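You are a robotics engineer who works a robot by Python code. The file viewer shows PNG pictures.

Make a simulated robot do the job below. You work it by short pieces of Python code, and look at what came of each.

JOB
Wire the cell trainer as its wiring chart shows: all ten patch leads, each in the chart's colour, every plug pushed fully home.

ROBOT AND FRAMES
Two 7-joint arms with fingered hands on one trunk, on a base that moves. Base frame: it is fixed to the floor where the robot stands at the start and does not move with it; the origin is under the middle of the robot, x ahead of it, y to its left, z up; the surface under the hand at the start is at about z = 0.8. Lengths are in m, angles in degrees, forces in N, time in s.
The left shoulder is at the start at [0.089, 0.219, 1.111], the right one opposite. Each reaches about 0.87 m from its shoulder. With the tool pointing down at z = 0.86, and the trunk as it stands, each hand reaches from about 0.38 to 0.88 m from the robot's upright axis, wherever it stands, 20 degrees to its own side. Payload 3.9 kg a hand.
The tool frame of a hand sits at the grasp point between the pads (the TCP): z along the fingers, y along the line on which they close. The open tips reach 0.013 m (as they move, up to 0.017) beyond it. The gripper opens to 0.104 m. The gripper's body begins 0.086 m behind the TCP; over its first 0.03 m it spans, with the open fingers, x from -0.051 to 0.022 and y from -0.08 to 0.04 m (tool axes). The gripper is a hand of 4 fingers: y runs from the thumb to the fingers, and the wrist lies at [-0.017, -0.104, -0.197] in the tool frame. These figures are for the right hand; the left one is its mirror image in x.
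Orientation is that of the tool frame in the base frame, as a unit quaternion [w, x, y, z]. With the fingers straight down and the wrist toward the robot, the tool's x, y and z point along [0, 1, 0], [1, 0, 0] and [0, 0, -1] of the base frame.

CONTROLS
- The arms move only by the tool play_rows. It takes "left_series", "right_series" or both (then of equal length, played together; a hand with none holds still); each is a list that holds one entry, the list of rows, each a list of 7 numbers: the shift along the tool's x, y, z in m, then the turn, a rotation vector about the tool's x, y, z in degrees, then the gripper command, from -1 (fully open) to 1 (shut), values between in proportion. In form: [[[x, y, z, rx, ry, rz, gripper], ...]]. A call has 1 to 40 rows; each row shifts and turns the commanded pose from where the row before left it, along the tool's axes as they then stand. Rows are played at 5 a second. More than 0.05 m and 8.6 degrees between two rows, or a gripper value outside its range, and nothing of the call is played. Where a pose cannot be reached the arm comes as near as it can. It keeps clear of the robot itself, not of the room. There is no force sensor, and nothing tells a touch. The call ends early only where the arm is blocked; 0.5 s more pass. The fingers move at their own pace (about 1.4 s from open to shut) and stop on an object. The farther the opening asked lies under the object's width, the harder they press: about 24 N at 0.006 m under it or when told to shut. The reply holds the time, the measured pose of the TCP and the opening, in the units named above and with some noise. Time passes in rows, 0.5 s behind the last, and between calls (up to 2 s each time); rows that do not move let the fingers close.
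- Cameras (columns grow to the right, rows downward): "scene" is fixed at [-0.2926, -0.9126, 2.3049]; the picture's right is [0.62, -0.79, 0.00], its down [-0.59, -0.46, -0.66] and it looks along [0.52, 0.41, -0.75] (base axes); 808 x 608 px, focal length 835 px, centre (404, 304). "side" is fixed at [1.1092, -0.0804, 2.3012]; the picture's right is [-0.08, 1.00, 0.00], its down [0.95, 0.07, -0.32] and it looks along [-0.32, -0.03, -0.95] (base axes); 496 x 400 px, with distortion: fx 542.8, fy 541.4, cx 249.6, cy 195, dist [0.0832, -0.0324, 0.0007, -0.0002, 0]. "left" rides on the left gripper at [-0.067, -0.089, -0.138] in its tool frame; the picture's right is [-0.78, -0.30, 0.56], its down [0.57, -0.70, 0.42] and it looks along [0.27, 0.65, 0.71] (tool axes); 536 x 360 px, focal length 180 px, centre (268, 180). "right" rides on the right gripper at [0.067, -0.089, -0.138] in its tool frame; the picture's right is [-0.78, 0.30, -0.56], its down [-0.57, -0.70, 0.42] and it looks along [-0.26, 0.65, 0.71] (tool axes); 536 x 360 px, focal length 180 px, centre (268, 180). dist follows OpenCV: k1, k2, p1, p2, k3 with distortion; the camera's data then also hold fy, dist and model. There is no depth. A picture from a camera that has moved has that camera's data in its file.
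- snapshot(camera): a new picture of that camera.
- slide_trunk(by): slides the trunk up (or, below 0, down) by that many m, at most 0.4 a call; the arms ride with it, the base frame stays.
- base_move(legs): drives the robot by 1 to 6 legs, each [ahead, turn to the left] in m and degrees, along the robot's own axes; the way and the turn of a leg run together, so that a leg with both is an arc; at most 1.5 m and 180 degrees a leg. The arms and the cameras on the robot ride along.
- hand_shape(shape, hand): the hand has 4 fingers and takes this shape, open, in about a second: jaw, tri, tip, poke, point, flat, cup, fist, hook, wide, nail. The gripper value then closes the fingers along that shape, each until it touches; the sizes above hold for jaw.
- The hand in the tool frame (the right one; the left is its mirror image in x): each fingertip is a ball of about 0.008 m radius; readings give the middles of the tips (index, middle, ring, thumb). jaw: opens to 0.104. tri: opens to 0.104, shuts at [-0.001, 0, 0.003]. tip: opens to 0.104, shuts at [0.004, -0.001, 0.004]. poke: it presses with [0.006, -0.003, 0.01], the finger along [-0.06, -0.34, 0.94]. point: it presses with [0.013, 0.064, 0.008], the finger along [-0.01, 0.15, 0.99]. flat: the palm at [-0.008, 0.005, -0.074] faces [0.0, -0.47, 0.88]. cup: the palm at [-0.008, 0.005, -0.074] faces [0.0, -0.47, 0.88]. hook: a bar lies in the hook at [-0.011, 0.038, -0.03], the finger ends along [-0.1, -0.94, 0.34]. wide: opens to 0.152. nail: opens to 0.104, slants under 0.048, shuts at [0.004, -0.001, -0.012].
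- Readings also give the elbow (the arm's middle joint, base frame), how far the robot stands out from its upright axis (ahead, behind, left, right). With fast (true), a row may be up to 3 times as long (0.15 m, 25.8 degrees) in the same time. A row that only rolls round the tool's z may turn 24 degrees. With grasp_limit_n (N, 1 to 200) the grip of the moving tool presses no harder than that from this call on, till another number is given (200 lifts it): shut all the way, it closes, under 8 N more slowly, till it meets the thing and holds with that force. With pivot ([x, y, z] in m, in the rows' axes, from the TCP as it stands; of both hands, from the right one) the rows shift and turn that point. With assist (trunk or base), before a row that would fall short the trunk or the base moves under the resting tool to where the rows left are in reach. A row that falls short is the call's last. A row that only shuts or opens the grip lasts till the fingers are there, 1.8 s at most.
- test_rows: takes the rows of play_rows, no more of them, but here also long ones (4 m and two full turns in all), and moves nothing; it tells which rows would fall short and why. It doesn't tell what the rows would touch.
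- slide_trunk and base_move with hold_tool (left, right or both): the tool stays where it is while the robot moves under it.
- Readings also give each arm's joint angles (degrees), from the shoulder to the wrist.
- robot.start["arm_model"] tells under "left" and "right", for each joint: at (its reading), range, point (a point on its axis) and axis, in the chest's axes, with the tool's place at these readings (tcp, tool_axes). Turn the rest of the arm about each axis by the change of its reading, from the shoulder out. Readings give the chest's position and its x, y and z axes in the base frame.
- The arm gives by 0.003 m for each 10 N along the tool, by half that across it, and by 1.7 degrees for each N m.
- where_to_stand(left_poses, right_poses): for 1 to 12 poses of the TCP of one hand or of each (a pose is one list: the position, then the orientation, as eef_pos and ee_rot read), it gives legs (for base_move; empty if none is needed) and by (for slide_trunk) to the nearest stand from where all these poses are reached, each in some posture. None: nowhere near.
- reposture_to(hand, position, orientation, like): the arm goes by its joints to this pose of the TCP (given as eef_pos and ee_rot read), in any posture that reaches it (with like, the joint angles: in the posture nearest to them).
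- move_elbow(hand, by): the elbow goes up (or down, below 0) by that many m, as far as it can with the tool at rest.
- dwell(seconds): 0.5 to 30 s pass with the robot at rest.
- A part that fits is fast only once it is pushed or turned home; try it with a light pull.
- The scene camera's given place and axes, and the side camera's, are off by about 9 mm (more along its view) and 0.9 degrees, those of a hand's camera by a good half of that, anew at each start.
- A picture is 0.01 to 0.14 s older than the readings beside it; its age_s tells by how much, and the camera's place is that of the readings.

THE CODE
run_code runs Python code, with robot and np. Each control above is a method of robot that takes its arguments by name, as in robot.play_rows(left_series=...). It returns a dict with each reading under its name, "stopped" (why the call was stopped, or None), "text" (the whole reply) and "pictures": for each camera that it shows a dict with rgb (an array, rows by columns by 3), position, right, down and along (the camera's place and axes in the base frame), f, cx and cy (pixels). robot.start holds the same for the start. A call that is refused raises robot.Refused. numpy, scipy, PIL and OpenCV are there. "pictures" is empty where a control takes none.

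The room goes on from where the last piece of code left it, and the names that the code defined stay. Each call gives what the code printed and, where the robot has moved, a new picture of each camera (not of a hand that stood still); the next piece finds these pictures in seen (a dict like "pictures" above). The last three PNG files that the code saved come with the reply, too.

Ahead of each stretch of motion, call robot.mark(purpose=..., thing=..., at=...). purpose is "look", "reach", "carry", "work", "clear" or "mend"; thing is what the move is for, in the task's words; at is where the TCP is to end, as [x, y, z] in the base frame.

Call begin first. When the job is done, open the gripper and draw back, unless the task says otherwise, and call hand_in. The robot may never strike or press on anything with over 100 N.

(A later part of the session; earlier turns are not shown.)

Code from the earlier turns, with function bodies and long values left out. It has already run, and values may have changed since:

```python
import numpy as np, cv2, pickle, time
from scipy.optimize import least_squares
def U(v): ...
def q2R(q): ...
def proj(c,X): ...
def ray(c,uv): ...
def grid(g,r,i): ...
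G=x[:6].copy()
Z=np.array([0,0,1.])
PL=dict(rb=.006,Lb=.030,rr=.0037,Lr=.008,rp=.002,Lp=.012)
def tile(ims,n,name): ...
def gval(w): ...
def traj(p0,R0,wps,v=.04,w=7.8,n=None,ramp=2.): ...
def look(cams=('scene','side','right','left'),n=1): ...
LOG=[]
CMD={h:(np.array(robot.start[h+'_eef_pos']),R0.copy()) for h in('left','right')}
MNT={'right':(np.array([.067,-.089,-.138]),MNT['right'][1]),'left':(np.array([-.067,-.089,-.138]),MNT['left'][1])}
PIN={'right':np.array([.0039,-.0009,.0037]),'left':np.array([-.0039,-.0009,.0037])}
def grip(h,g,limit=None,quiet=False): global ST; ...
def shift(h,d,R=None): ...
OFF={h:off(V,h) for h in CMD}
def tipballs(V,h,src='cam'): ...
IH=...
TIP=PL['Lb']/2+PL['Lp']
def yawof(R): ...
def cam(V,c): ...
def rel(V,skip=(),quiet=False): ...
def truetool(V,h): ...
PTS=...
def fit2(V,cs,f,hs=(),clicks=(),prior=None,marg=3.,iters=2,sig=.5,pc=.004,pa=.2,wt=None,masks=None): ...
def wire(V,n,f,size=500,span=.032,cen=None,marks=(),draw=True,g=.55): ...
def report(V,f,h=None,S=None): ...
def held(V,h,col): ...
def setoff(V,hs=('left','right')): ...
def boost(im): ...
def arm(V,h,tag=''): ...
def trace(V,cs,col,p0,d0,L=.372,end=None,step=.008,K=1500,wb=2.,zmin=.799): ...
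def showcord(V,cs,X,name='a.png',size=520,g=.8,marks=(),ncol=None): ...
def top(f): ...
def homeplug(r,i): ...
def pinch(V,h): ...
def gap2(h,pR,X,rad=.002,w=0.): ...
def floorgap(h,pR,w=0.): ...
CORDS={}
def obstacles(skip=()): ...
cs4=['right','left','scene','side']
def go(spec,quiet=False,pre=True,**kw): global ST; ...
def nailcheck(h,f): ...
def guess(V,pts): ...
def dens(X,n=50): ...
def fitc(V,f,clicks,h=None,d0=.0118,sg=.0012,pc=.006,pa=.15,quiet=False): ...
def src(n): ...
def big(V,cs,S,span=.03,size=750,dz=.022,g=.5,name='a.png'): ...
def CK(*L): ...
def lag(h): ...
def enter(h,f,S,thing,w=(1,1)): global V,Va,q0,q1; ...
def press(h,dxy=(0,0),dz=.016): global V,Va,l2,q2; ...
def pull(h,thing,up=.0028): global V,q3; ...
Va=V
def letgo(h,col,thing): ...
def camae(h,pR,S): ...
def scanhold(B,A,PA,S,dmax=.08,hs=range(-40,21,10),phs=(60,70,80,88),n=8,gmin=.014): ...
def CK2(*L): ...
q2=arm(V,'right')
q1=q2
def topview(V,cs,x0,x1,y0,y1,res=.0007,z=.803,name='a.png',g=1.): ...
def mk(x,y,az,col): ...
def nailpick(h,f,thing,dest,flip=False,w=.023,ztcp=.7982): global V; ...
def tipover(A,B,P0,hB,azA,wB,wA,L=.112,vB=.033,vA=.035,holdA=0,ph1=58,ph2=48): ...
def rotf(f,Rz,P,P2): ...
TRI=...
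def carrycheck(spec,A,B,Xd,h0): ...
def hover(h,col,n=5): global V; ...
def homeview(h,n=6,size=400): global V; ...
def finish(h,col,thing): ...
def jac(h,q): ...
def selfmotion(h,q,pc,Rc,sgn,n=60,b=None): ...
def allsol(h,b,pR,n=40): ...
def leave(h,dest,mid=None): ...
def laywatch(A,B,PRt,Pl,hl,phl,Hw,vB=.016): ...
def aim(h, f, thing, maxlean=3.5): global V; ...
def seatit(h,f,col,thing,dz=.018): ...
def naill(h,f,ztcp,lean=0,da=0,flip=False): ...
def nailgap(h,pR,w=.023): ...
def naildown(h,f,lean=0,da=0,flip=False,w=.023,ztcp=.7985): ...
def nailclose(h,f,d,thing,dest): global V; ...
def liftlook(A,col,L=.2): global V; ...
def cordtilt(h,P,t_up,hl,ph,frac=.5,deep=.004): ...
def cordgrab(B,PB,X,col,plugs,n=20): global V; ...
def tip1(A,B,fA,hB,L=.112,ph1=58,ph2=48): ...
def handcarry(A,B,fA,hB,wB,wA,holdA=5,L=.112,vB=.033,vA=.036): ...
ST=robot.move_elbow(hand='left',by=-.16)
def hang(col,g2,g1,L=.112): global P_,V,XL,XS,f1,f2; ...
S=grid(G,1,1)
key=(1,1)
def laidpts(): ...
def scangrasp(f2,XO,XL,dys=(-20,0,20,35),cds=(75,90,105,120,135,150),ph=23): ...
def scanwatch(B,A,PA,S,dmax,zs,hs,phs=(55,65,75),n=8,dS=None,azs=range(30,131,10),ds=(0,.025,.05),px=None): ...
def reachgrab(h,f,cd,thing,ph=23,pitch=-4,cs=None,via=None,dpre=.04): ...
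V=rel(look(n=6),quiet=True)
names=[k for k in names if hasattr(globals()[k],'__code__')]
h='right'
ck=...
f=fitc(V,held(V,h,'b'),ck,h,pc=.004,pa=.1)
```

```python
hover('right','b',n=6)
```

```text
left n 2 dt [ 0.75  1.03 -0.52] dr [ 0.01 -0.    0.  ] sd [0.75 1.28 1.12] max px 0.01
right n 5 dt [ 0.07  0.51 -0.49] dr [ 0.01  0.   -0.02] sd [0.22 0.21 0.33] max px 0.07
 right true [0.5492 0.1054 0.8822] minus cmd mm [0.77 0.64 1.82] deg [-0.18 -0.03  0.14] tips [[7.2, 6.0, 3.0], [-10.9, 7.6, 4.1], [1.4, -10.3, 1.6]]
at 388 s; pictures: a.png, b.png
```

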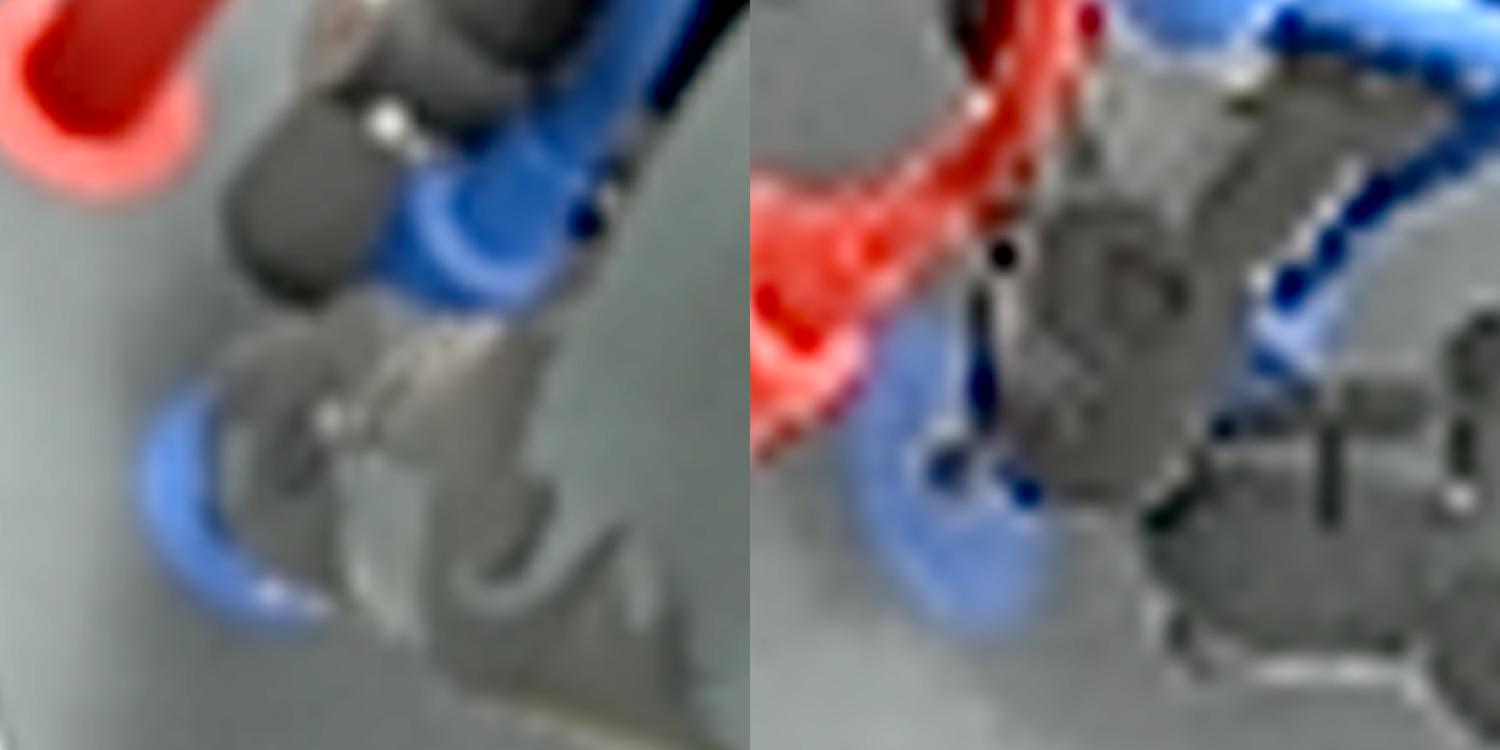

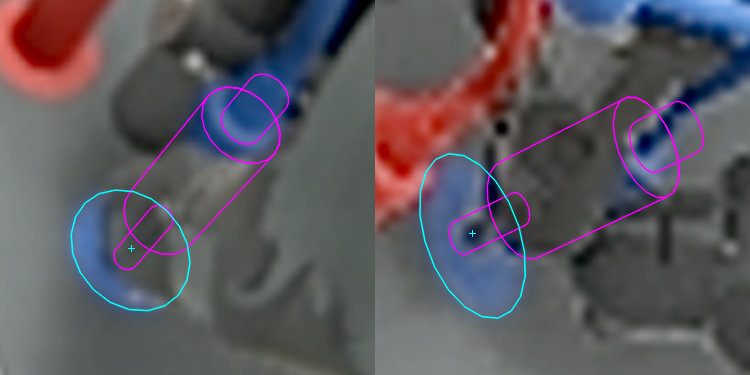

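```python
V=rel(look(n=12),skip=[key],quiet=True)
ims=[boost(wire(V_,'left',None,500,.013,cen=S+[0,0,.006],draw=False,g=g_)) for V_,g_ in((Va,.8),(V,.8),(V,.45))]
tile(ims,3,'a.png')
big(V,['right','left'],S,span=.027,dz=.02,name='b.png')
ck=CK(('right','rear',497,218,.4),('right','top',565,150,1.2),('right','edge',372,262,.7),('left','fring',975,345,.8),('left','fring',980,400,.7),('left','fring',1020,495,.7),('left','ring',1262,325,.6),('left','ring',1315,355,.6))
f_=fitc(V,held(V,h,'b'),ck,None,pc=.004,pa=.1); IHs=IH[h]; report(V,f_,h,S); IH[h]=IHs
```

```text
residuals [('r', 'rear', [0.1, 0.2]), ('r', 'top', [-0.8, 0.2]), ('r', 'edge', [-0.8]), ('l', 'fring', [0.1]), ('l', 'fring', [-0.0]), ('l', 'fring', [0.6]), ('l', 'ring', [0.1]), ('l', 'ring', [0.3])]
c [0.5531 0.1055 0.8779] lean(deg x,y) [-1.9 -3.1] sd [2.16 1.79 0.97] rms 0.47
   tip-socket mm [ 0.38 -0.73 -2.28]
   in hand c [-3.2  2.5  4.1] a [-0.209 -0.19   0.959] tips along [-3.9  0.6 -1. ] dist [10.3  9.2 13.8]
at 388 s; pictures: a.png, b.png
```

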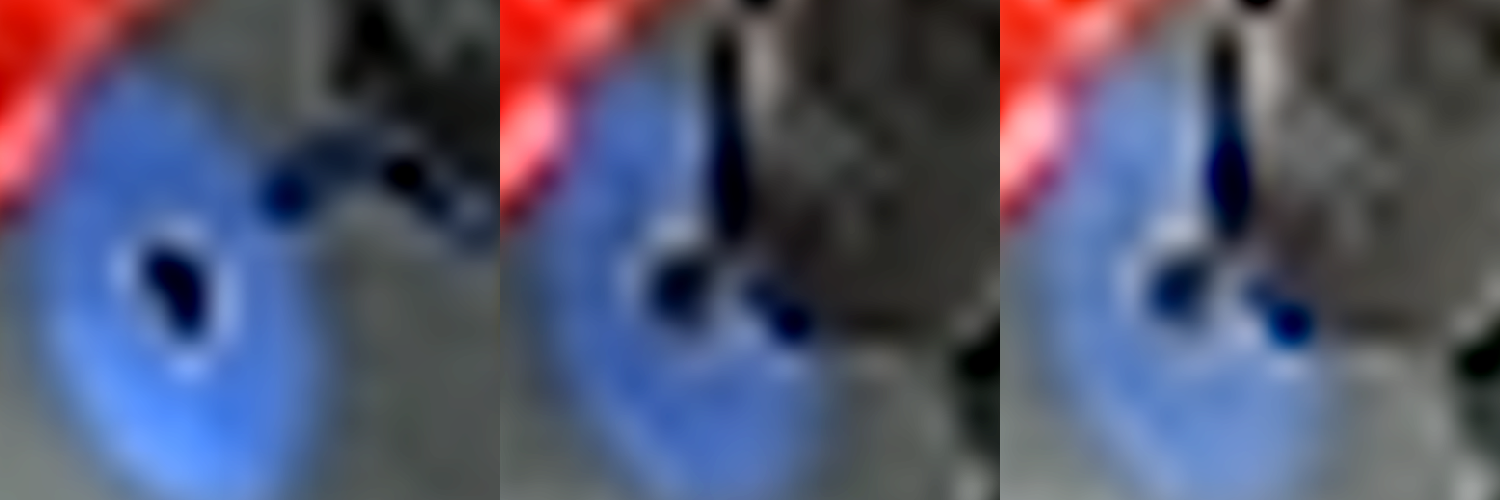

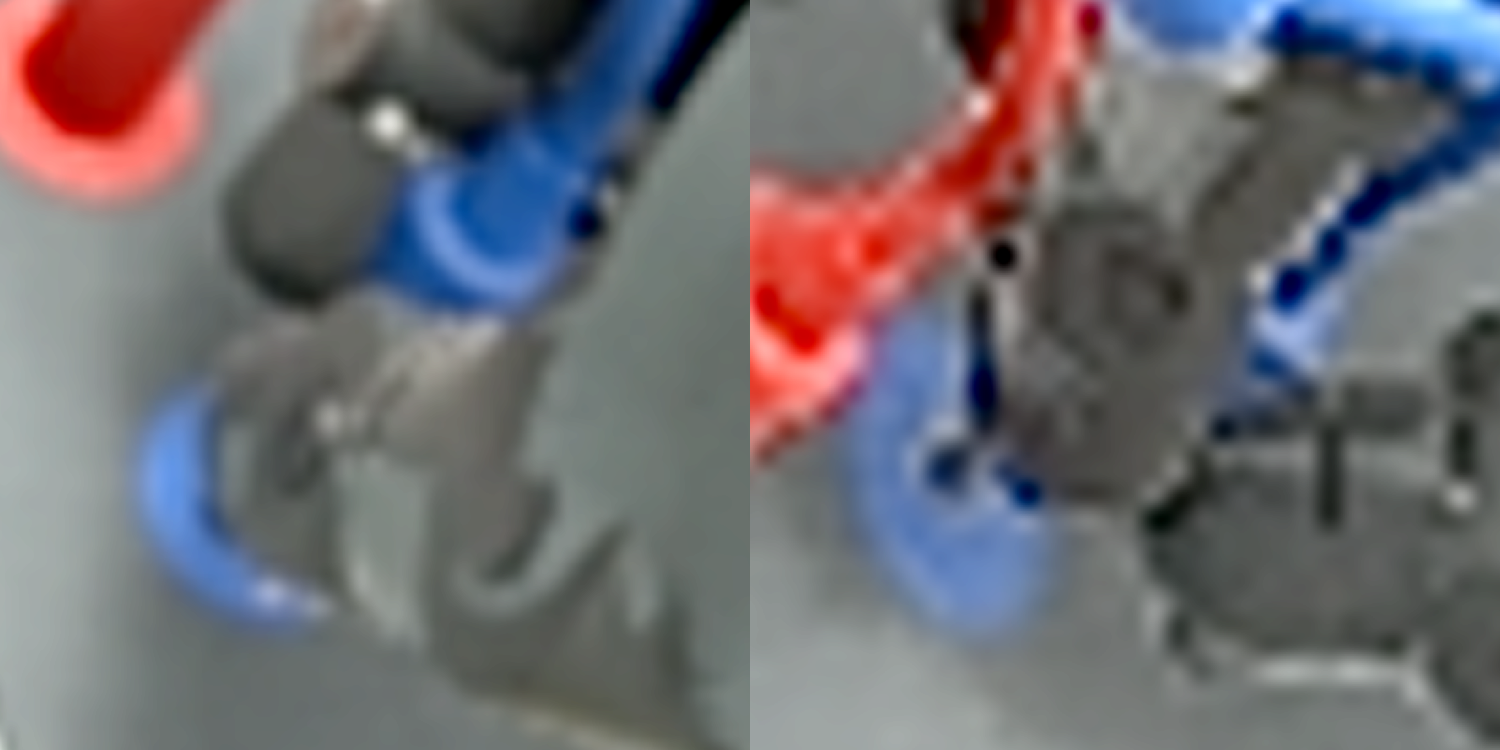

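```python
press(h,(-.0003,-.0005),.018); ex=S[2]+.0136+(q1[2]-f_['c'][2]); print('stop - expected mm',round((q2[2]-ex)*1e3,1))
ok=-.004<q2[2]-ex<.0016
if ok: finish(h,'b','blue plug in MINUS')
else: homeview(h)
```

```text
pressed: moved [ 0.2  0.  -7. ] tcp z 0.8751 true-cmd [ 1.2  1.1 12.8] tips [[7.4, 3.9, 1.8], [-10.5, 7.5, 4.1], [2.6, -9.8, 1.9]]
stop - expected mm 4.1
at 391 s; pictures: scene, right, side, a.png
```

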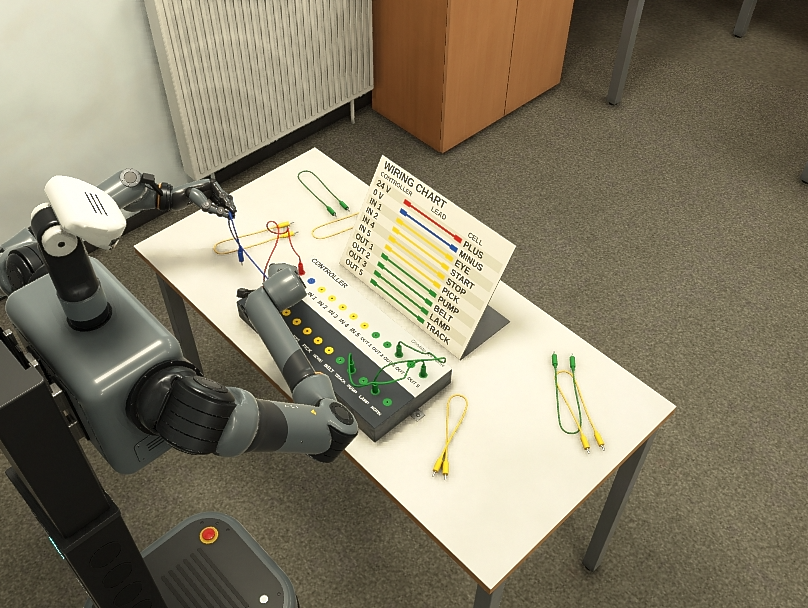

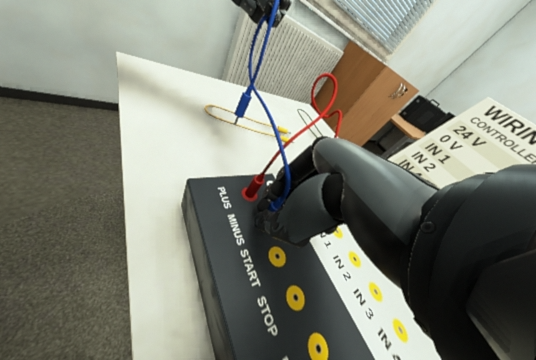

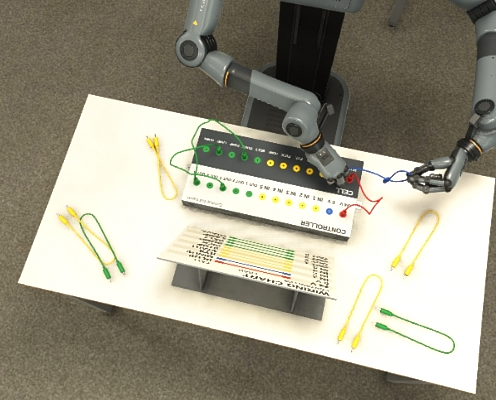

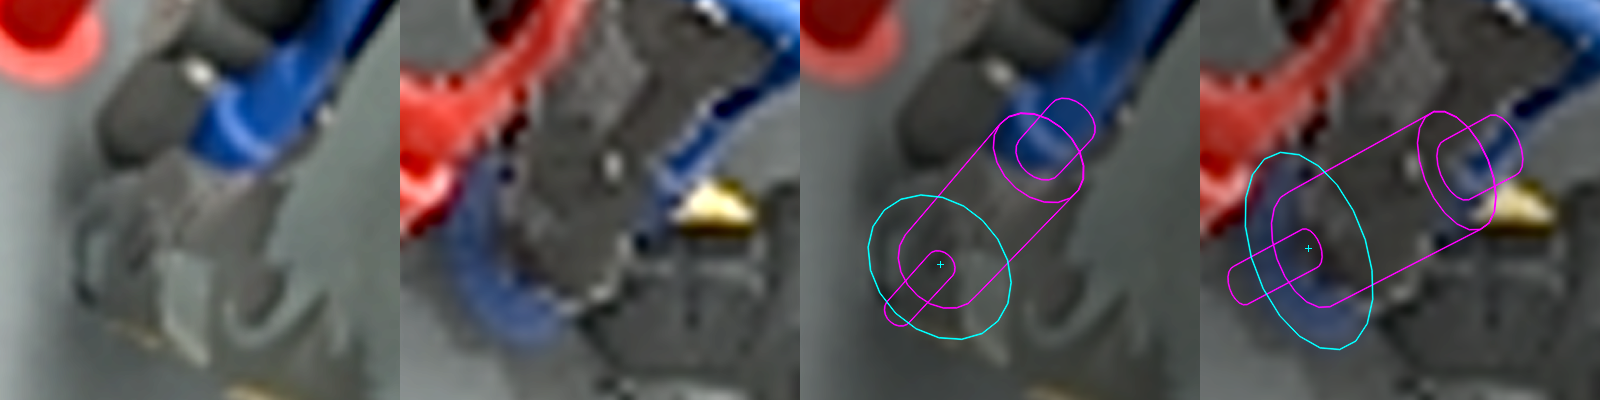

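```python
V=rel(look(n=10),skip=[key],quiet=True); arm(V,'right')
big(V,['right','left'],S,span=.027,dz=.02,name='b.png')
pR=truetool(V,'right'); print('floor',floorgap('right',pR,.008),'plugs',gap2('right',pR,obstacles(),.006,.008))
for b in tipballs(V,'right'): print(np.round(b[0],4), np.round((b[0]-S)*1e3,1))
print('pinch',pinch(V,'left'))
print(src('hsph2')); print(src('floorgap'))
```

```text
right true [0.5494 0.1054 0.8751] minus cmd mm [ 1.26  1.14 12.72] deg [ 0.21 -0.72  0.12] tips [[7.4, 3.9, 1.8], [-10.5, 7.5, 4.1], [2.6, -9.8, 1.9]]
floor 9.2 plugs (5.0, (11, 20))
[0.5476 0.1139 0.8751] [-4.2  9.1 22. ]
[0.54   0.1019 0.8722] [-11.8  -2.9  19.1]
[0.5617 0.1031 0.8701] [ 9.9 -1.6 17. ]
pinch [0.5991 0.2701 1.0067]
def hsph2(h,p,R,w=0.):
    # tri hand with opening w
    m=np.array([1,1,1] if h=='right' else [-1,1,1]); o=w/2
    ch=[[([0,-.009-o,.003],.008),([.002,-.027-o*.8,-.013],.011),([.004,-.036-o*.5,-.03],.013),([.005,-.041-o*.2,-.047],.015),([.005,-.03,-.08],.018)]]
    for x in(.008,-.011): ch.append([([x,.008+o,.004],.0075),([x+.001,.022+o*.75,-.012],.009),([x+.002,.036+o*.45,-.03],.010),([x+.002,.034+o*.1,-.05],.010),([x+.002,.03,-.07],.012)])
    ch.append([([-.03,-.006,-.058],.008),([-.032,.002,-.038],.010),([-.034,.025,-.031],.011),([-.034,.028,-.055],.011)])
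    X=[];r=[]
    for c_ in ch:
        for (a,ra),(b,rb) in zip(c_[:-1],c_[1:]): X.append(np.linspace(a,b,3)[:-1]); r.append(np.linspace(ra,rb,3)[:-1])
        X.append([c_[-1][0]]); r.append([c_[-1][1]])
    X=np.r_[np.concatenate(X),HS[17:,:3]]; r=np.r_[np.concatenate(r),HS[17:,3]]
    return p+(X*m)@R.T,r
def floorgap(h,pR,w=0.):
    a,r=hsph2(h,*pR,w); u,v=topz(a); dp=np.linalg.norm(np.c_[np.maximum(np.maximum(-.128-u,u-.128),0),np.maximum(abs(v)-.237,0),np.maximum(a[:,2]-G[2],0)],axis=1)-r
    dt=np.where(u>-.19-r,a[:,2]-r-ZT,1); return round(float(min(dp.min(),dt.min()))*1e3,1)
at 391 s; pictures: b.png
```

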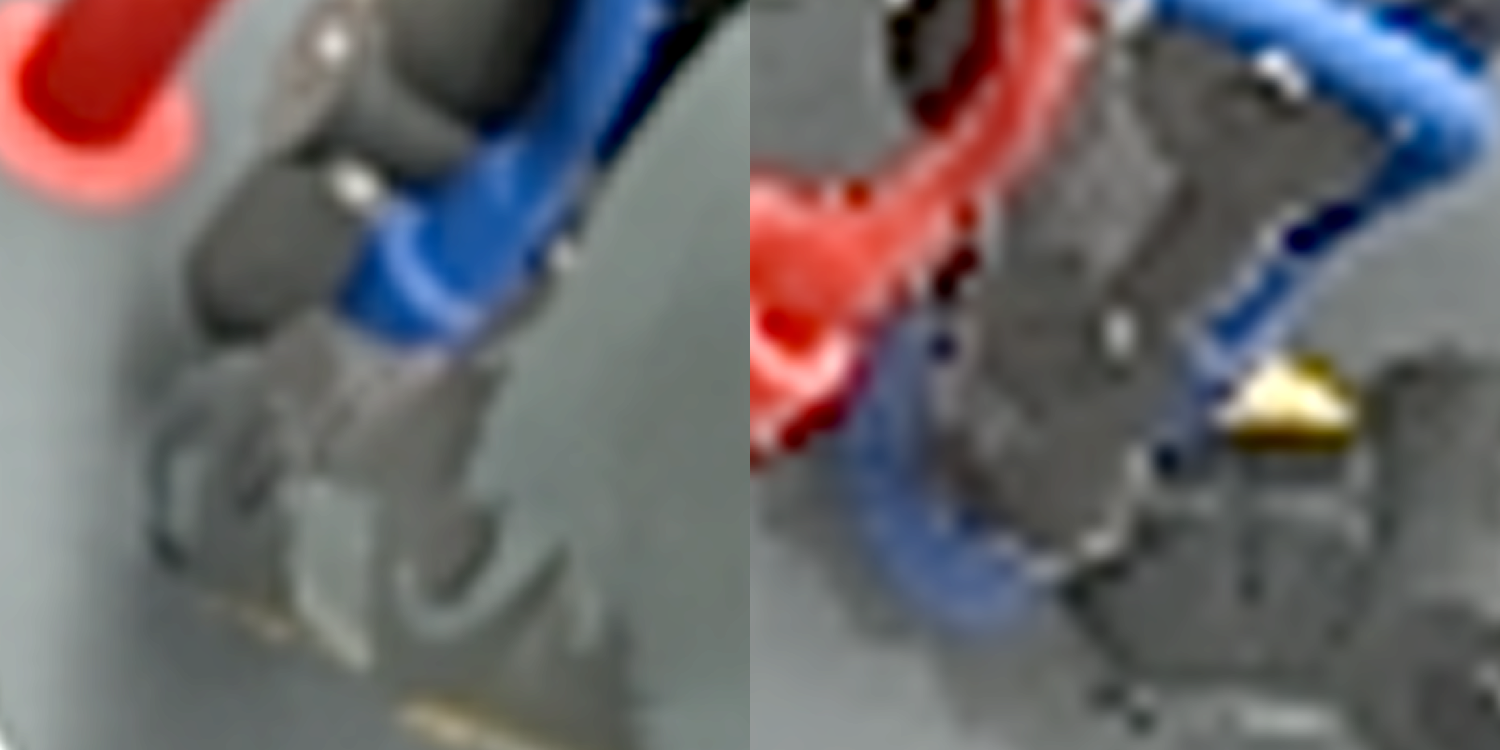

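```python
ck=CK(('right','rear',465,262,.4),('right','top',540,185,1.2),('right','edge',340,300,.8),('left','ring',1190,355,.6),('left','ring',1235,385,.8),('left','edge',1165,465,.7))
def fitS(V,f,clicks,S):
    def un(v):
        a=U([v[0]*.01,v[1]*.01,-1]); return S-a*(PL['Lb']/2+v[2]*.001),a
    def res(v):
        cc,aa=un(v); o=[]
        for n,k,uv,s in clicks:
            c=cam(V,n)
            if k in PTS: o.append((proj(c,PTS[k](cc,aa))-uv)/s); continue
            d=ray(c,uv); m=U(np.cross(d,aa)); dist=(cc-c['t'])@m; sc=c['f']/((cc-c['t'])@c['R'])[2]
            if k=='edge': o.append([(abs(dist)-PL['rb'])*sc/s]); continue
            if k=='axis': o.append([dist*sc/s]); continue
            P=PTS['rear' if k=='ring' else 'front'](cc,aa); t=((P-c['t'])@aa)/(d@aa); rr=np.linalg.norm(c['t']+d*t-P)
            o.append([(rr-(.0051 if k=='ring' else .0057))*sc*abs(d@aa)/s])
        return np.concatenate(o+[[v[0]/8,v[1]/8]])
    s=least_squares(res,np.array([0,0,3.])); cc,aa=un(s.x); C=np.linalg.inv(s.jac.T@s.jac)
    print('lean deg',np.degrees(aa[:2]).round(1),'proud mm',s.x[2].round(1),'sd',np.sqrt(np.diag(C)).round(1),'res',s.fun.round(1)); return dict(c=cc,a=aa,col=f['col'],tip=cc+aa*TIP)
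fs=fitS(V,f,ck,S)
tile([boost(wire(V,n_,fs,600,.027,cen=S+[0,0,.02],g=.5,marks=[S])) for n_ in('right','left')],2,'b.png')
tile([wire(V,n_,homeplug(1,0),500,.07,cen=S+[0,.02,.04],g=.55,marks=[S]) for n_ in('right','left','side')],3,'a.png')
```

```text
lean deg [-2.8 -2. ] proud mm 5.6 sd [3.6 1.5 1.1] res [-0.1  0.2 -1.1  0.7 -1.1  1.2  0.6  0.7 -0.6 -0.4]
at 391 s; pictures: b.png, a.png
```

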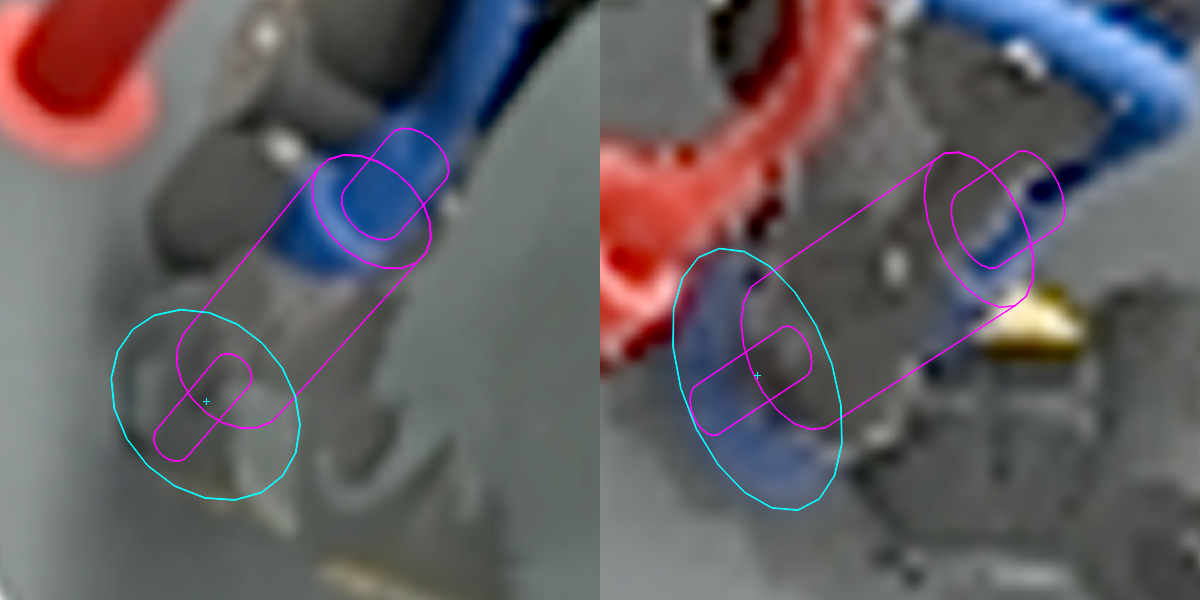

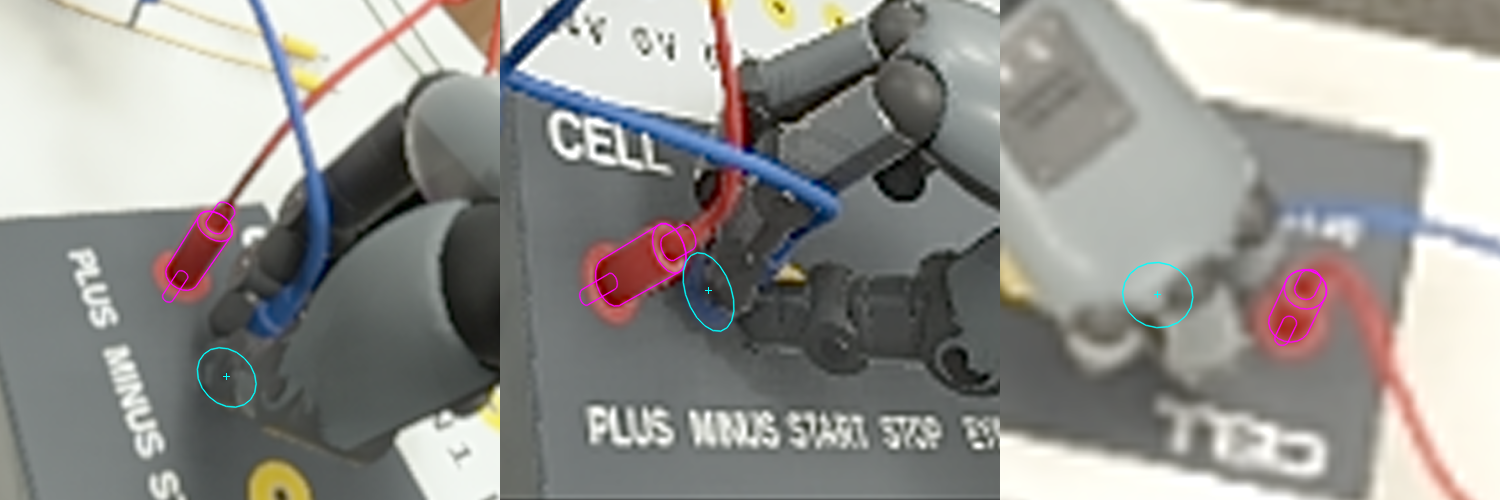

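```python
OFF[h]=(np.array([.0005,.0008,.0008]),OFF[h][1])
robot.mark(purpose='mend',thing='blue plug in MINUS',at=[.5494,.1054,.879])
p,R=CMD[h]; T=traj(p,R,[(p+[0,0,.0118],R)],.005,ramp=1); n=len(T); T+=[T[-1]]*3+traj(*T[-1],[(p+[0,0,.016],R)],.004,ramp=1)
go({h:dict(T=T,gs=[1.]*n+[gval(.026)])},quiet=True)
V=rel(look(n=1),skip=[key],quiet=True);V=rel(look(n=8),skip=[key],quiet=True); arm(V,h); setoff(V)
big(V,['right','left'],S,span=.027,dz=.02,name='b.png')
tile([boost(wire(V,n_,homeplug(*key),500,.027,cen=S+[0,0,.02],g=.5,marks=[S])) for n_ in('right','left')],2,'a.png')
```

```text
right true [0.5486 0.1054 0.8798] minus cmd mm [0.5  1.14 1.45] deg [-0.14  0.01  0.09] tips [[8.8, 21.1, 4.3], [-11.9, 21.2, 4.2], [-0.5, -22.0, 3.1]]
at 394 s; pictures: scene, right, side, b.png, a.png
```

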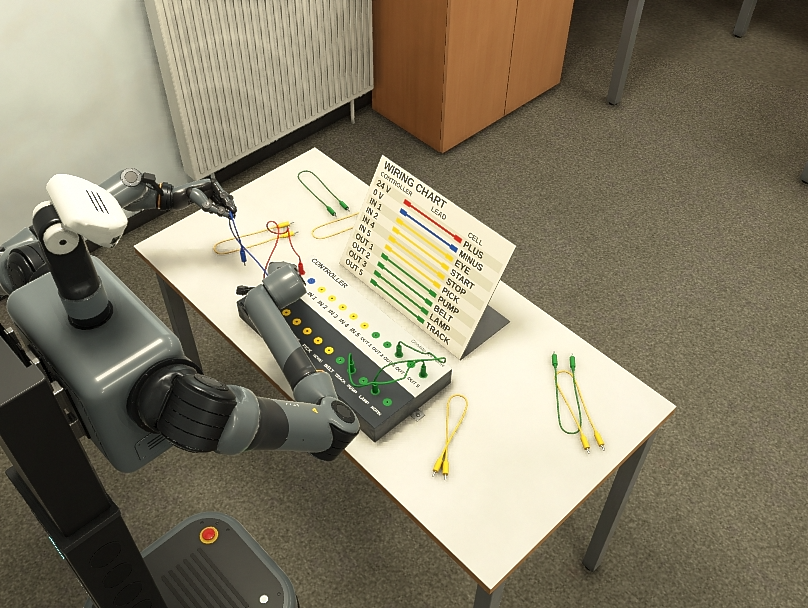

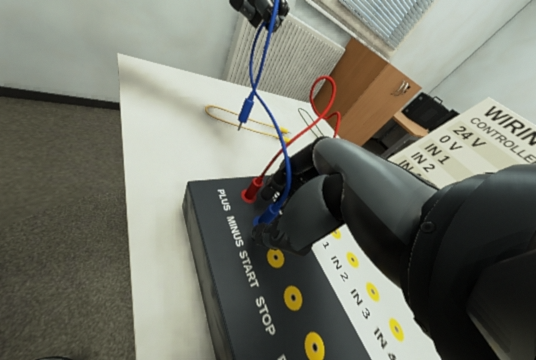

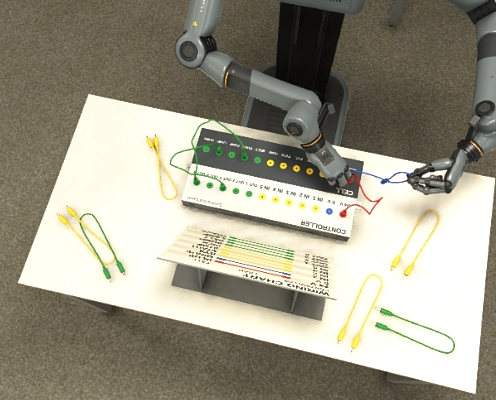

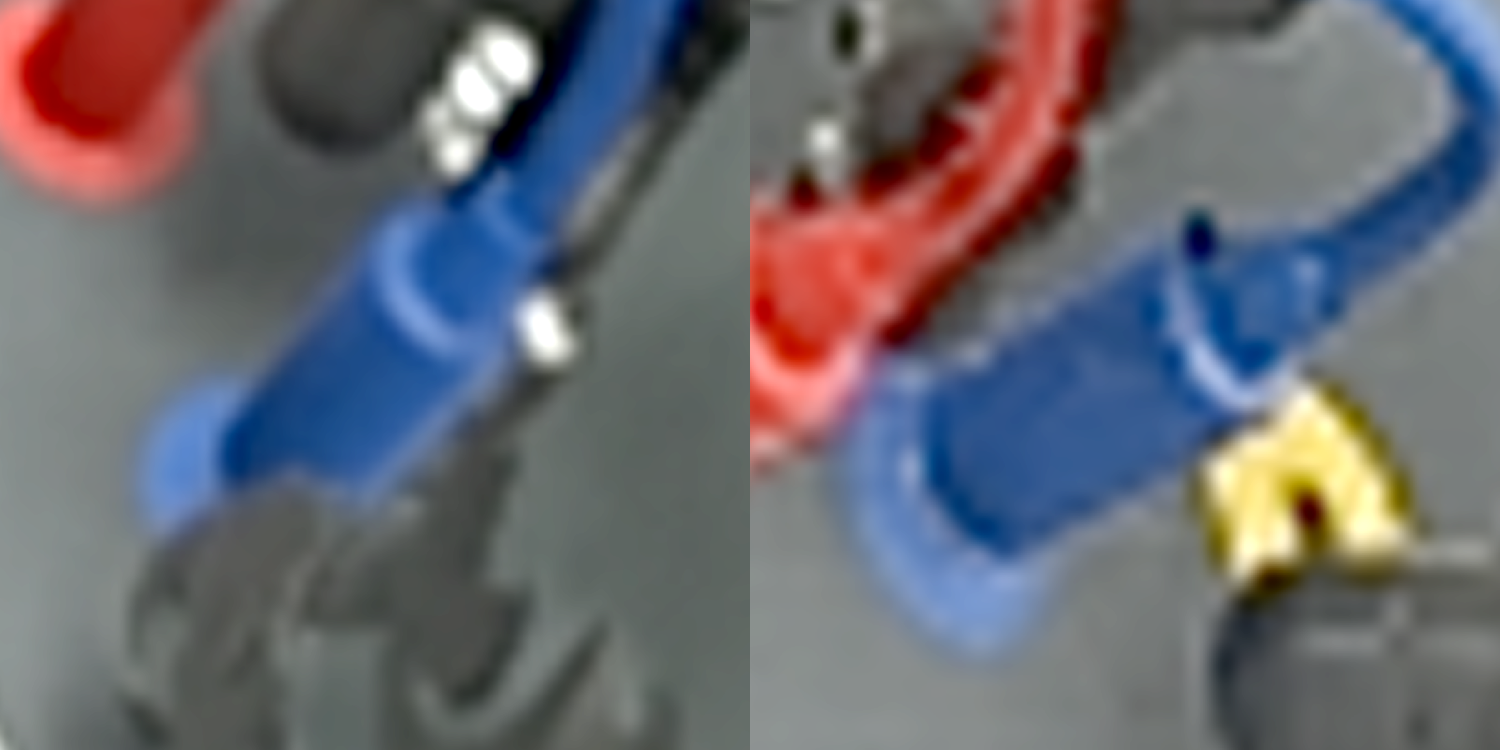

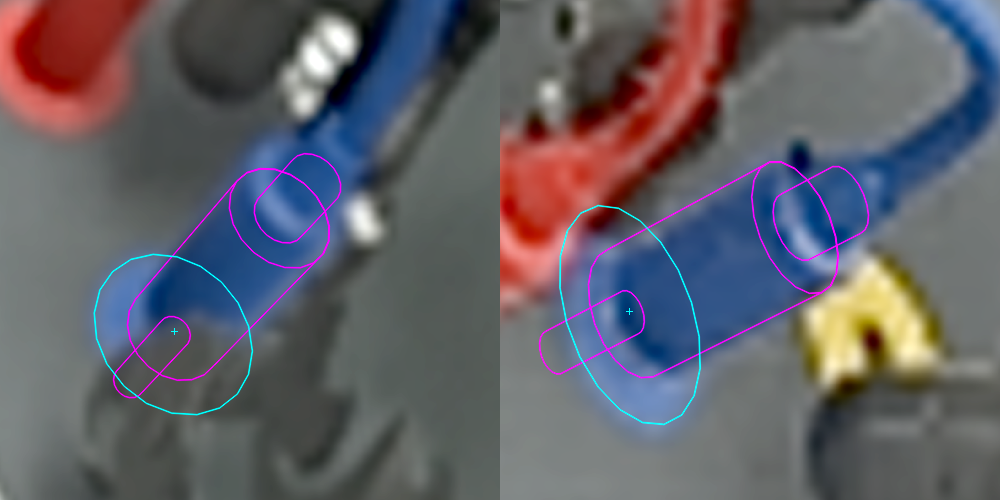

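```python
ck=CK(('right','rear',457,275,.4),('right','top',520,200,1.),('right','edge',300,325,.5),('right','edge',440,430,.6),('right','fring',220,460,.6),('left','ring',1170,290,.5),('left','ring',1200,375,.5),('left','ring',1250,400,.6),('left','edge',1100,510,.5),('left','edge',1060,305,.6),('left','fring',925,440,.6),('left','fring',965,530,.6))
fs=fitS(V,f,ck,S); report(V,fs,h,S)
for i,L in enumerate(LOG):
    p=np.array(L.get('right_eef_pos',[0,0,9]))
    if p[2]<.886 and p[2]>.86:
        R=q2R(L['right_ee_rot']); ds=[(np.linalg.norm((p-grid(G,r,j))[:2]),r,j) for r in(0,1) for j in range(12)]; d,r,j=min(ds)
        if d<.012: print(i,L['clock'],(r,j),((p-grid(G,r,j))*1e3).round(1),'hd',round(yawof(R)),'down in tool',(R.T@-Z).round(2),np.round(np.array(L['right_fingertips'])[[0,1,3]]*1e3,1).tolist())
```

```text
lean deg [-1.5 -1.6] proud mm 5.0 sd [1.8 1.  0.5] res [-0.7  0.2 -0.8  0.9  0.3  0.9  0.   0.1  1.1  0.5  0.8 -1.2  0.2  0.8 -0.3 -0.4]
c [0.5523 0.1053 0.8717] lean(deg x,y) [-1.5 -1.6]
   tip-socket mm [-0.22 -0.24 -8.51]
   in hand c [-3.9  1.7  7.8] a [-0.195 -0.168  0.966] tips along [-9.1 -5.2 -1.3] dist [21.6 20.7 24.4]
50 118.2 (0, 11) [ 7.2 -6.6 29. ] hd 35 down in tool [-0.39  0.05  0.92] [[6.4, 4.1, 3.8], [-11.1, -2.9, -46.0], [-0.6, -7.9, 2.5]]
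59 142.0 (0, 11) [-1.3  0.1 25.2] hd 58 down in tool [-0.09 -0.09  0.99] [[7.2, 4.3, 3.2], [-11.2, 7.0, 4.3], [-0.3, -11.9, 2.2]]
60 143.5 (0, 11) [-3.2  1.1 15.8] hd 58 down in tool [-0.09 -0.09  0.99] [[7.2, 4.3, 3.2], [-11.5, 6.4, 2.7], [1.1, -11.7, 1.7]]
61 144.2 (0, 11) [-2.4  0.6 17.1] hd 58 down in tool [-0.1  -0.09  0.99] [[7.2, 4.3, 3.2], [-11.4, 6.8, 3.8], [-0.1, -11.9, 2.5]]
62 145.1 (0, 11) [-2.1  1.1 21. ] hd 58 down in tool [-0.09 -0.09  0.99] [[7.5, 8.8, 2.9], [-11.2, 10.4, 4.0], [0.9, -16.8, 1.5]]
79 205.3 (1, 10) [-2.4 -2.1 32.3] hd 20 down in tool [-0.2  -0.15  0.97] [[8.6, 10.5, 5.7], [-11.2, 6.7, 2.7], [-1.0, -9.7, 2.7]]
80 206.6 (1, 10) [-2.8 -0.7 21.4] hd 20 down in tool [-0.2  -0.15  0.97] [[8.1, 9.3, 4.8], [-11.8, 5.0, 2.8], [-1.0, -9.7, 2.7]]
81 207.2 (1, 10) [-3.  -0.8 20.9] hd 20 down in tool [-0.2  -0.16  0.97] [[8.1, 9.3, 4.8], [-11.8, 5.0, 2.8], [-1.0, -9.7, 2.7]]
82 208.2 (1, 10) [-2.3 -1.9 21.9] hd 20 down in tool [-0.2  -0.15  0.97] [[8.3, 10.2, 4.8], [-11.8, 5.0, 2.8], [-1.0, -9.7, 2.7]]
83 209.4 (1, 10) [-2.5  0.8 25.3] hd 20 down in tool [-0.2  -0.15  0.97] [[9.4, 20.8, 4.1], [-10.3, 21.3, 4.6], [0.4, -21.7, 2.4]]
89 222.6 (0, 9) [-4.7 -0.3 31.9] hd 12 down in tool [-0.19 -0.13  0.97] [[7.5, 1.5, 2.2], [-11.2, 10.4, 5.9], [2.8, -6.0, 1.7]]
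90 223.1 (0, 9) [-3.4  0.1 30.6] hd 12 down in tool [-0.19 -0.13  0.97] [[7.5, 1.5, 2.2], [-11.2, 10.4, 5.9], [2.8, -6.0, 1.7]]
91 223.8 (0, 9) [-3.5 -0.2 26.9] hd 12 down in tool [-0.19 -0.13  0.97] [[7.5, 1.5, 2.2], [-11.2, 10.4, 5.9], [2.8, -6.0, 1.7]]
92 225.7 (0, 9) [-3.1  0.8 25. ] hd 12 down in tool [-0.19 -0.14  0.97] [[7.5, 1.5, 2.2], [-10.1, 9.2, 5.3], [3.3, -6.9, 2.2]]
93 228.8 (0, 9) [-4.1 -0.3 24.4] hd 12 down in tool [-0.19 -0.15  0.97] [[7.0, 3.3, 2.9], [-10.1, 9.2, 5.3], [3.3, -6.9, 2.2]]
94 230.5 (0, 9) [-4.2 -0.7 22.3] hd 12 down in tool [-0.19 -0.13  0.97] [[9.2, 21.1, 4.6], [-10.8, 20.4, 3.8], [0.5, -21.6, 3.7]]
95 231.1 (0, 9) [-2.3 -0.8 24.9] hd 12 down in tool [-0.2  -0.13  0.97] [[9.2, 21.1, 4.6], [-10.8, 20.4, 3.8], [0.5, -21.6, 3.7]]
96 232.4 (0, 9) [-2.5 -0.4 24.7] hd 12 down in tool [-0.2  -0.13  0.97] [[6.9, 8.0, 5.3], [-11.3, 6.9, 3.8], [-1.0, -11.8, 3.7]]
97 233.7 (0, 9) [-1.5 -1.2 19.6] hd 12 down in tool [-0.2  -0.13  0.97] [[6.6, 5.9, 4.6], [-11.5, 7.2, 2.6], [-0.9, -10.9, 3.3]]
98 234.3 (0, 9) [-2.8 -0.7 18. ] hd 12 down in tool [-0.19 -0.14  0.97] [[6.6, 5.9, 4.6], [-11.5, 7.2, 2.6], [-0.9, -10.9, 3.3]]
99 235.4 (0, 9) [-3.4 -0.5 20.2] hd 12 down in tool [-0.2  -0.13  0.97] [[6.6, 5.9, 4.6], [-11.5, 7.2, 2.6], [-0.9, -10.9, 3.3]]
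100 237.0 (0, 9) [-2.1 -0.5 23. ] hd 12 down in tool [-0.2  -0.13  0.97] [[9.5, 21.1, 3.5], [-11.2, 20.5, 4.5], [-0.4, -22.7, 2.2]]
118 302.0 (1, 0) [-2.6 -0.3 22. ] hd 35 down in tool [-0.19 -0.14  0.97] [[8.1, 8.1, 4.8], [-11.2, 6.7, 2.5], [-2.1, -11.2, 2.7]]
119 303.8 (1, 0) [-3.  -0.4 24.5] hd 35 down in tool [-0.19 -0.13  0.97] [[8.1, 8.1, 4.8], [-11.1, 5.8, 4.3], [-2.9, -12.1, 3.5]]
120 305.8 (1, 0) [-4.2 -0.6 24.7] hd 35 down in tool [-0.19 -0.13  0.97] [[8.7, 21.1, 4.1], [-10.6, 20.5, 4.1], [0.4, -22.7, 2.9]]
128 331.9 (0, 0) [-2.3 -1.3 23.5] hd 25 down in tool [-0.2  -0.12  0.97] [[7.0, 8.6, 5.6], [-11.1, 6.8, 2.5], [-0.2, -10.6, 2.4]]
129 333.1 (0, 0) [-3.5 -1.5 23.4] hd 25 down in tool [-0.2  -0.1   0.97] [[6.4, 9.7, 3.9], [-11.1, 6.8, 2.5], [0.1, -11.4, 3.3]]
130 334.8 (0, 0) [-2.2 -2.1 25.2] hd 25 down in tool [-0.2  -0.1   0.97] [[9.4, 21.2, 3.8], [-10.8, 21.3, 3.5], [-0.3, -21.3, 3.3]]
146 387.8 (1, 1) [-2.9  1.7 29.5] hd 38 down in tool [-0.19 -0.13  0.97] [[7.2, 6.0, 3.0], [-10.9, 7.6, 4.1], [1.4, -10.3, 1.6]]
147 389.6 (1, 1) [-2.3  1.1 21.1] hd 38 down in tool [-0.19 -0.15  0.97] [[7.4, 3.9, 1.8], [-10.5, 7.5, 4.1], [2.6, -9.8, 1.9]]
148 393.6 (1, 1) [-2.9  1.2 26.7] hd 38 down in tool [-0.19 -0.13  0.97] [[8.8, 21.1, 4.3], [-11.9, 21.2, 4.2], [-0.5, -22.0, 3.1]]
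at 394 s; pictures: none, as the robot has not moved
```

```python
go({h:dict(wps=[shift(h,[.002,-.0007,-.001])],n=2)},quiet=True)
grip(h,1,18,quiet=True); tp=np.array(ST[h+'_fingertips'])[[0,1,3]]*1e3; print('closed',tp.round(1).tolist())
V=rel(look(n=3),skip=[key],quiet=True); arm(V,h); q0=q1=truetool(V,h)[0]
if tp[0,1]>5.5:
    robot.mark(purpose='work',thing='blue plug into MINUS',at=[float(x) for x in q1-[0,0,.005]])
    press(h,(0,0),.0135); ex=q1[2]-.0045; print('stop - expected',(q2[2]-ex)*1e3)
    if -.004<q2[2]-ex<.0016: finish(h,'b','blue plug in MINUS')
    else: homeview(h)
```

```text
closed [[6.4, 8.6, 4.7], [-10.4, 6.6, 4.1], [0.7, -11.0, 2.2]]
 right true [0.5501 0.1046 0.8786] minus cmd mm [-0.09  1.01  1.18] deg [-0.25  0.02  0.09] tips [[6.4, 8.6, 4.7], [-10.4, 6.6, 4.1], [0.7, -11.0, 2.2]]
pressed: moved [-0.3  0.  -5.3] tcp z 0.8733 true-cmd [-0.3  1.   9.4] tips [[6.4, 8.6, 4.7], [-10.4, 6.6, 4.1], [0.7, -11.0, 2.2]]
stop - expected -0.7520731253991553
pull: rose [ 0.  -0.2  1. ] true-cmd-off [-0.8 -0.3 -1.8]
at 399 s; pictures: scene, side, a.png
```

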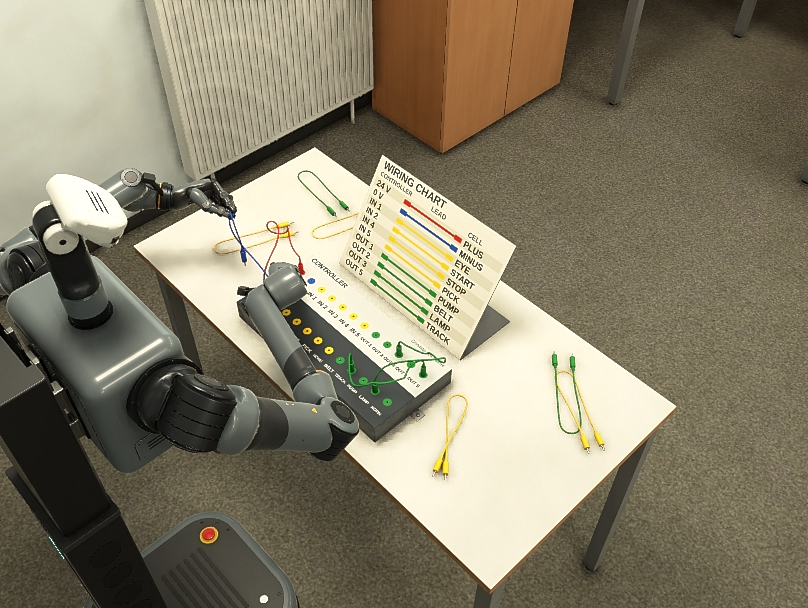

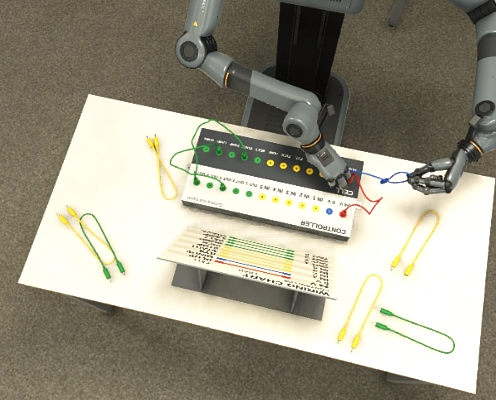

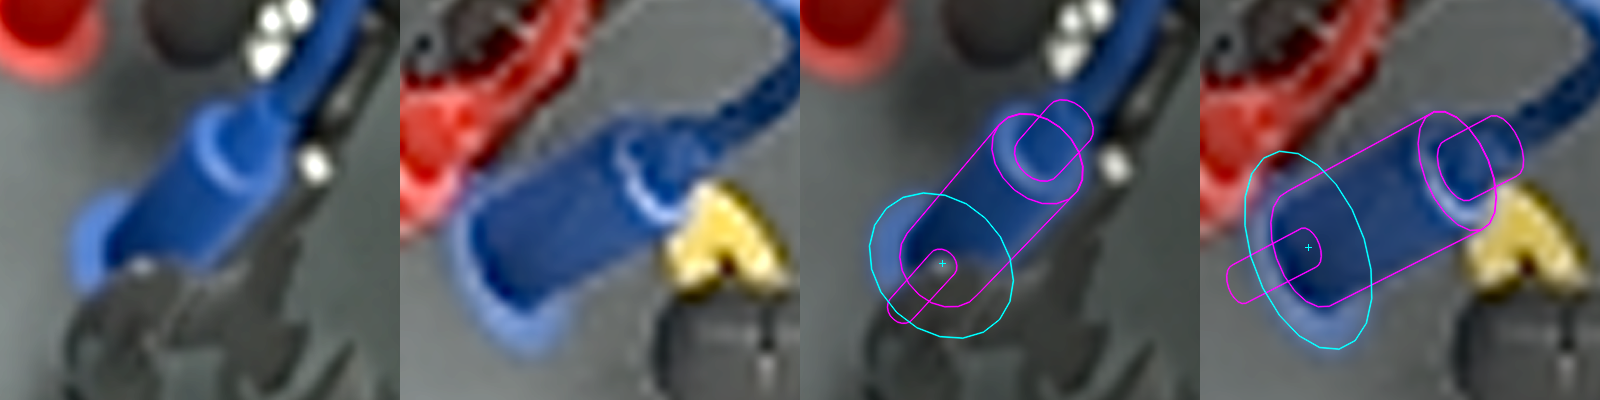

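```python
V=rel(look(n=2),quiet=True); setoff(V); P_=pinch(V,'left')
f1=fit2(V,cs4,dict(c=guess(V,dict(right=(245,110),scene=(243,256),side=(387,181))),a=-Z,col='b'),pc=.015,pa=.4,iters=4); report(V,f1)
hm=homeplug(1,1)
XL=trace(V,cs4,'b',top(hm),Z,L=.248,end=P_,plugs=[f1,hm],K=700); XS=trace(V,cs4,'b',top(f1),-f1['a'],L=.112,end=P_,plugs=[f1,hm],K=600)
print(P_); print(XL[::3].round(3).tolist()); print(XS[::2].round(3).tolist()); print('red',CORDS['0-0'][::4].round(3).tolist())
showcord(V,cs4,np.r_[XL,XS[::-1],[f1['tip']]],size=380,marks=[f1['c']])
print(CMD['left'][0],yawof(CMD['left'][1]),MNT['left'][0],PIN,TRI)
```

```text
[0.5803 0.2302 0.9086] [[-0.75, -0.56], [-0.19, -0.47], [-1.97, 1.31]]
c [0.577  0.2255 0.9135] lean(deg x,y) [-9.2 -9.3] sd [0.31 0.35 0.23] rms 0.23
[0.6008 0.2722 1.0058]
[[0.552, 0.105, 0.888], [0.554, 0.112, 0.911], [0.559, 0.13, 0.926], [0.564, 0.152, 0.933], [0.57, 0.175, 0.936], [0.576, 0.198, 0.935], [0.582, 0.221, 0.934], [0.588, 0.244, 0.935], [0.591, 0.263, 0.949], [0.597, 0.265, 0.971], [0.6, 0.268, 0.995]]
[[0.581, 0.229, 0.935], [0.581, 0.233, 0.95], [0.582, 0.235, 0.966], [0.581, 0.239, 0.981], [0.583, 0.244, 0.996], [0.587, 0.253, 1.009], [0.597, 0.264, 1.011], [0.606, 0.276, 1.006]]
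red [[0.558, 0.142, 0.888], [0.567, 0.147, 0.918], [0.592, 0.154, 0.936], [0.621, 0.162, 0.947], [0.647, 0.174, 0.96], [0.657, 0.193, 0.982], [0.645, 0.207, 0.964], [0.662, 0.194, 0.941], [0.683, 0.178, 0.949], [0.665, 0.156, 0.949], [0.657, 0.138, 0.924], [0.662, 0.125, 0.896]]
[0.598  0.2747 1.009 ] 6.17861041223672 [-0.067 -0.089 -0.138] {'right': array([-0.001,  0.   ,  0.004]), 'left': array([0.001, 0.   , 0.004])} {'right': (array([-0.0017,  0.0008,  0.0068]), array([-0.1906, -0.1304,  0.973 ])), 'left': (array([0.0017, 0.0008, 0.0068]), array([ 0.1906, -0.1304,  0.973 ]))}
at 399 s; pictures: a.png
```

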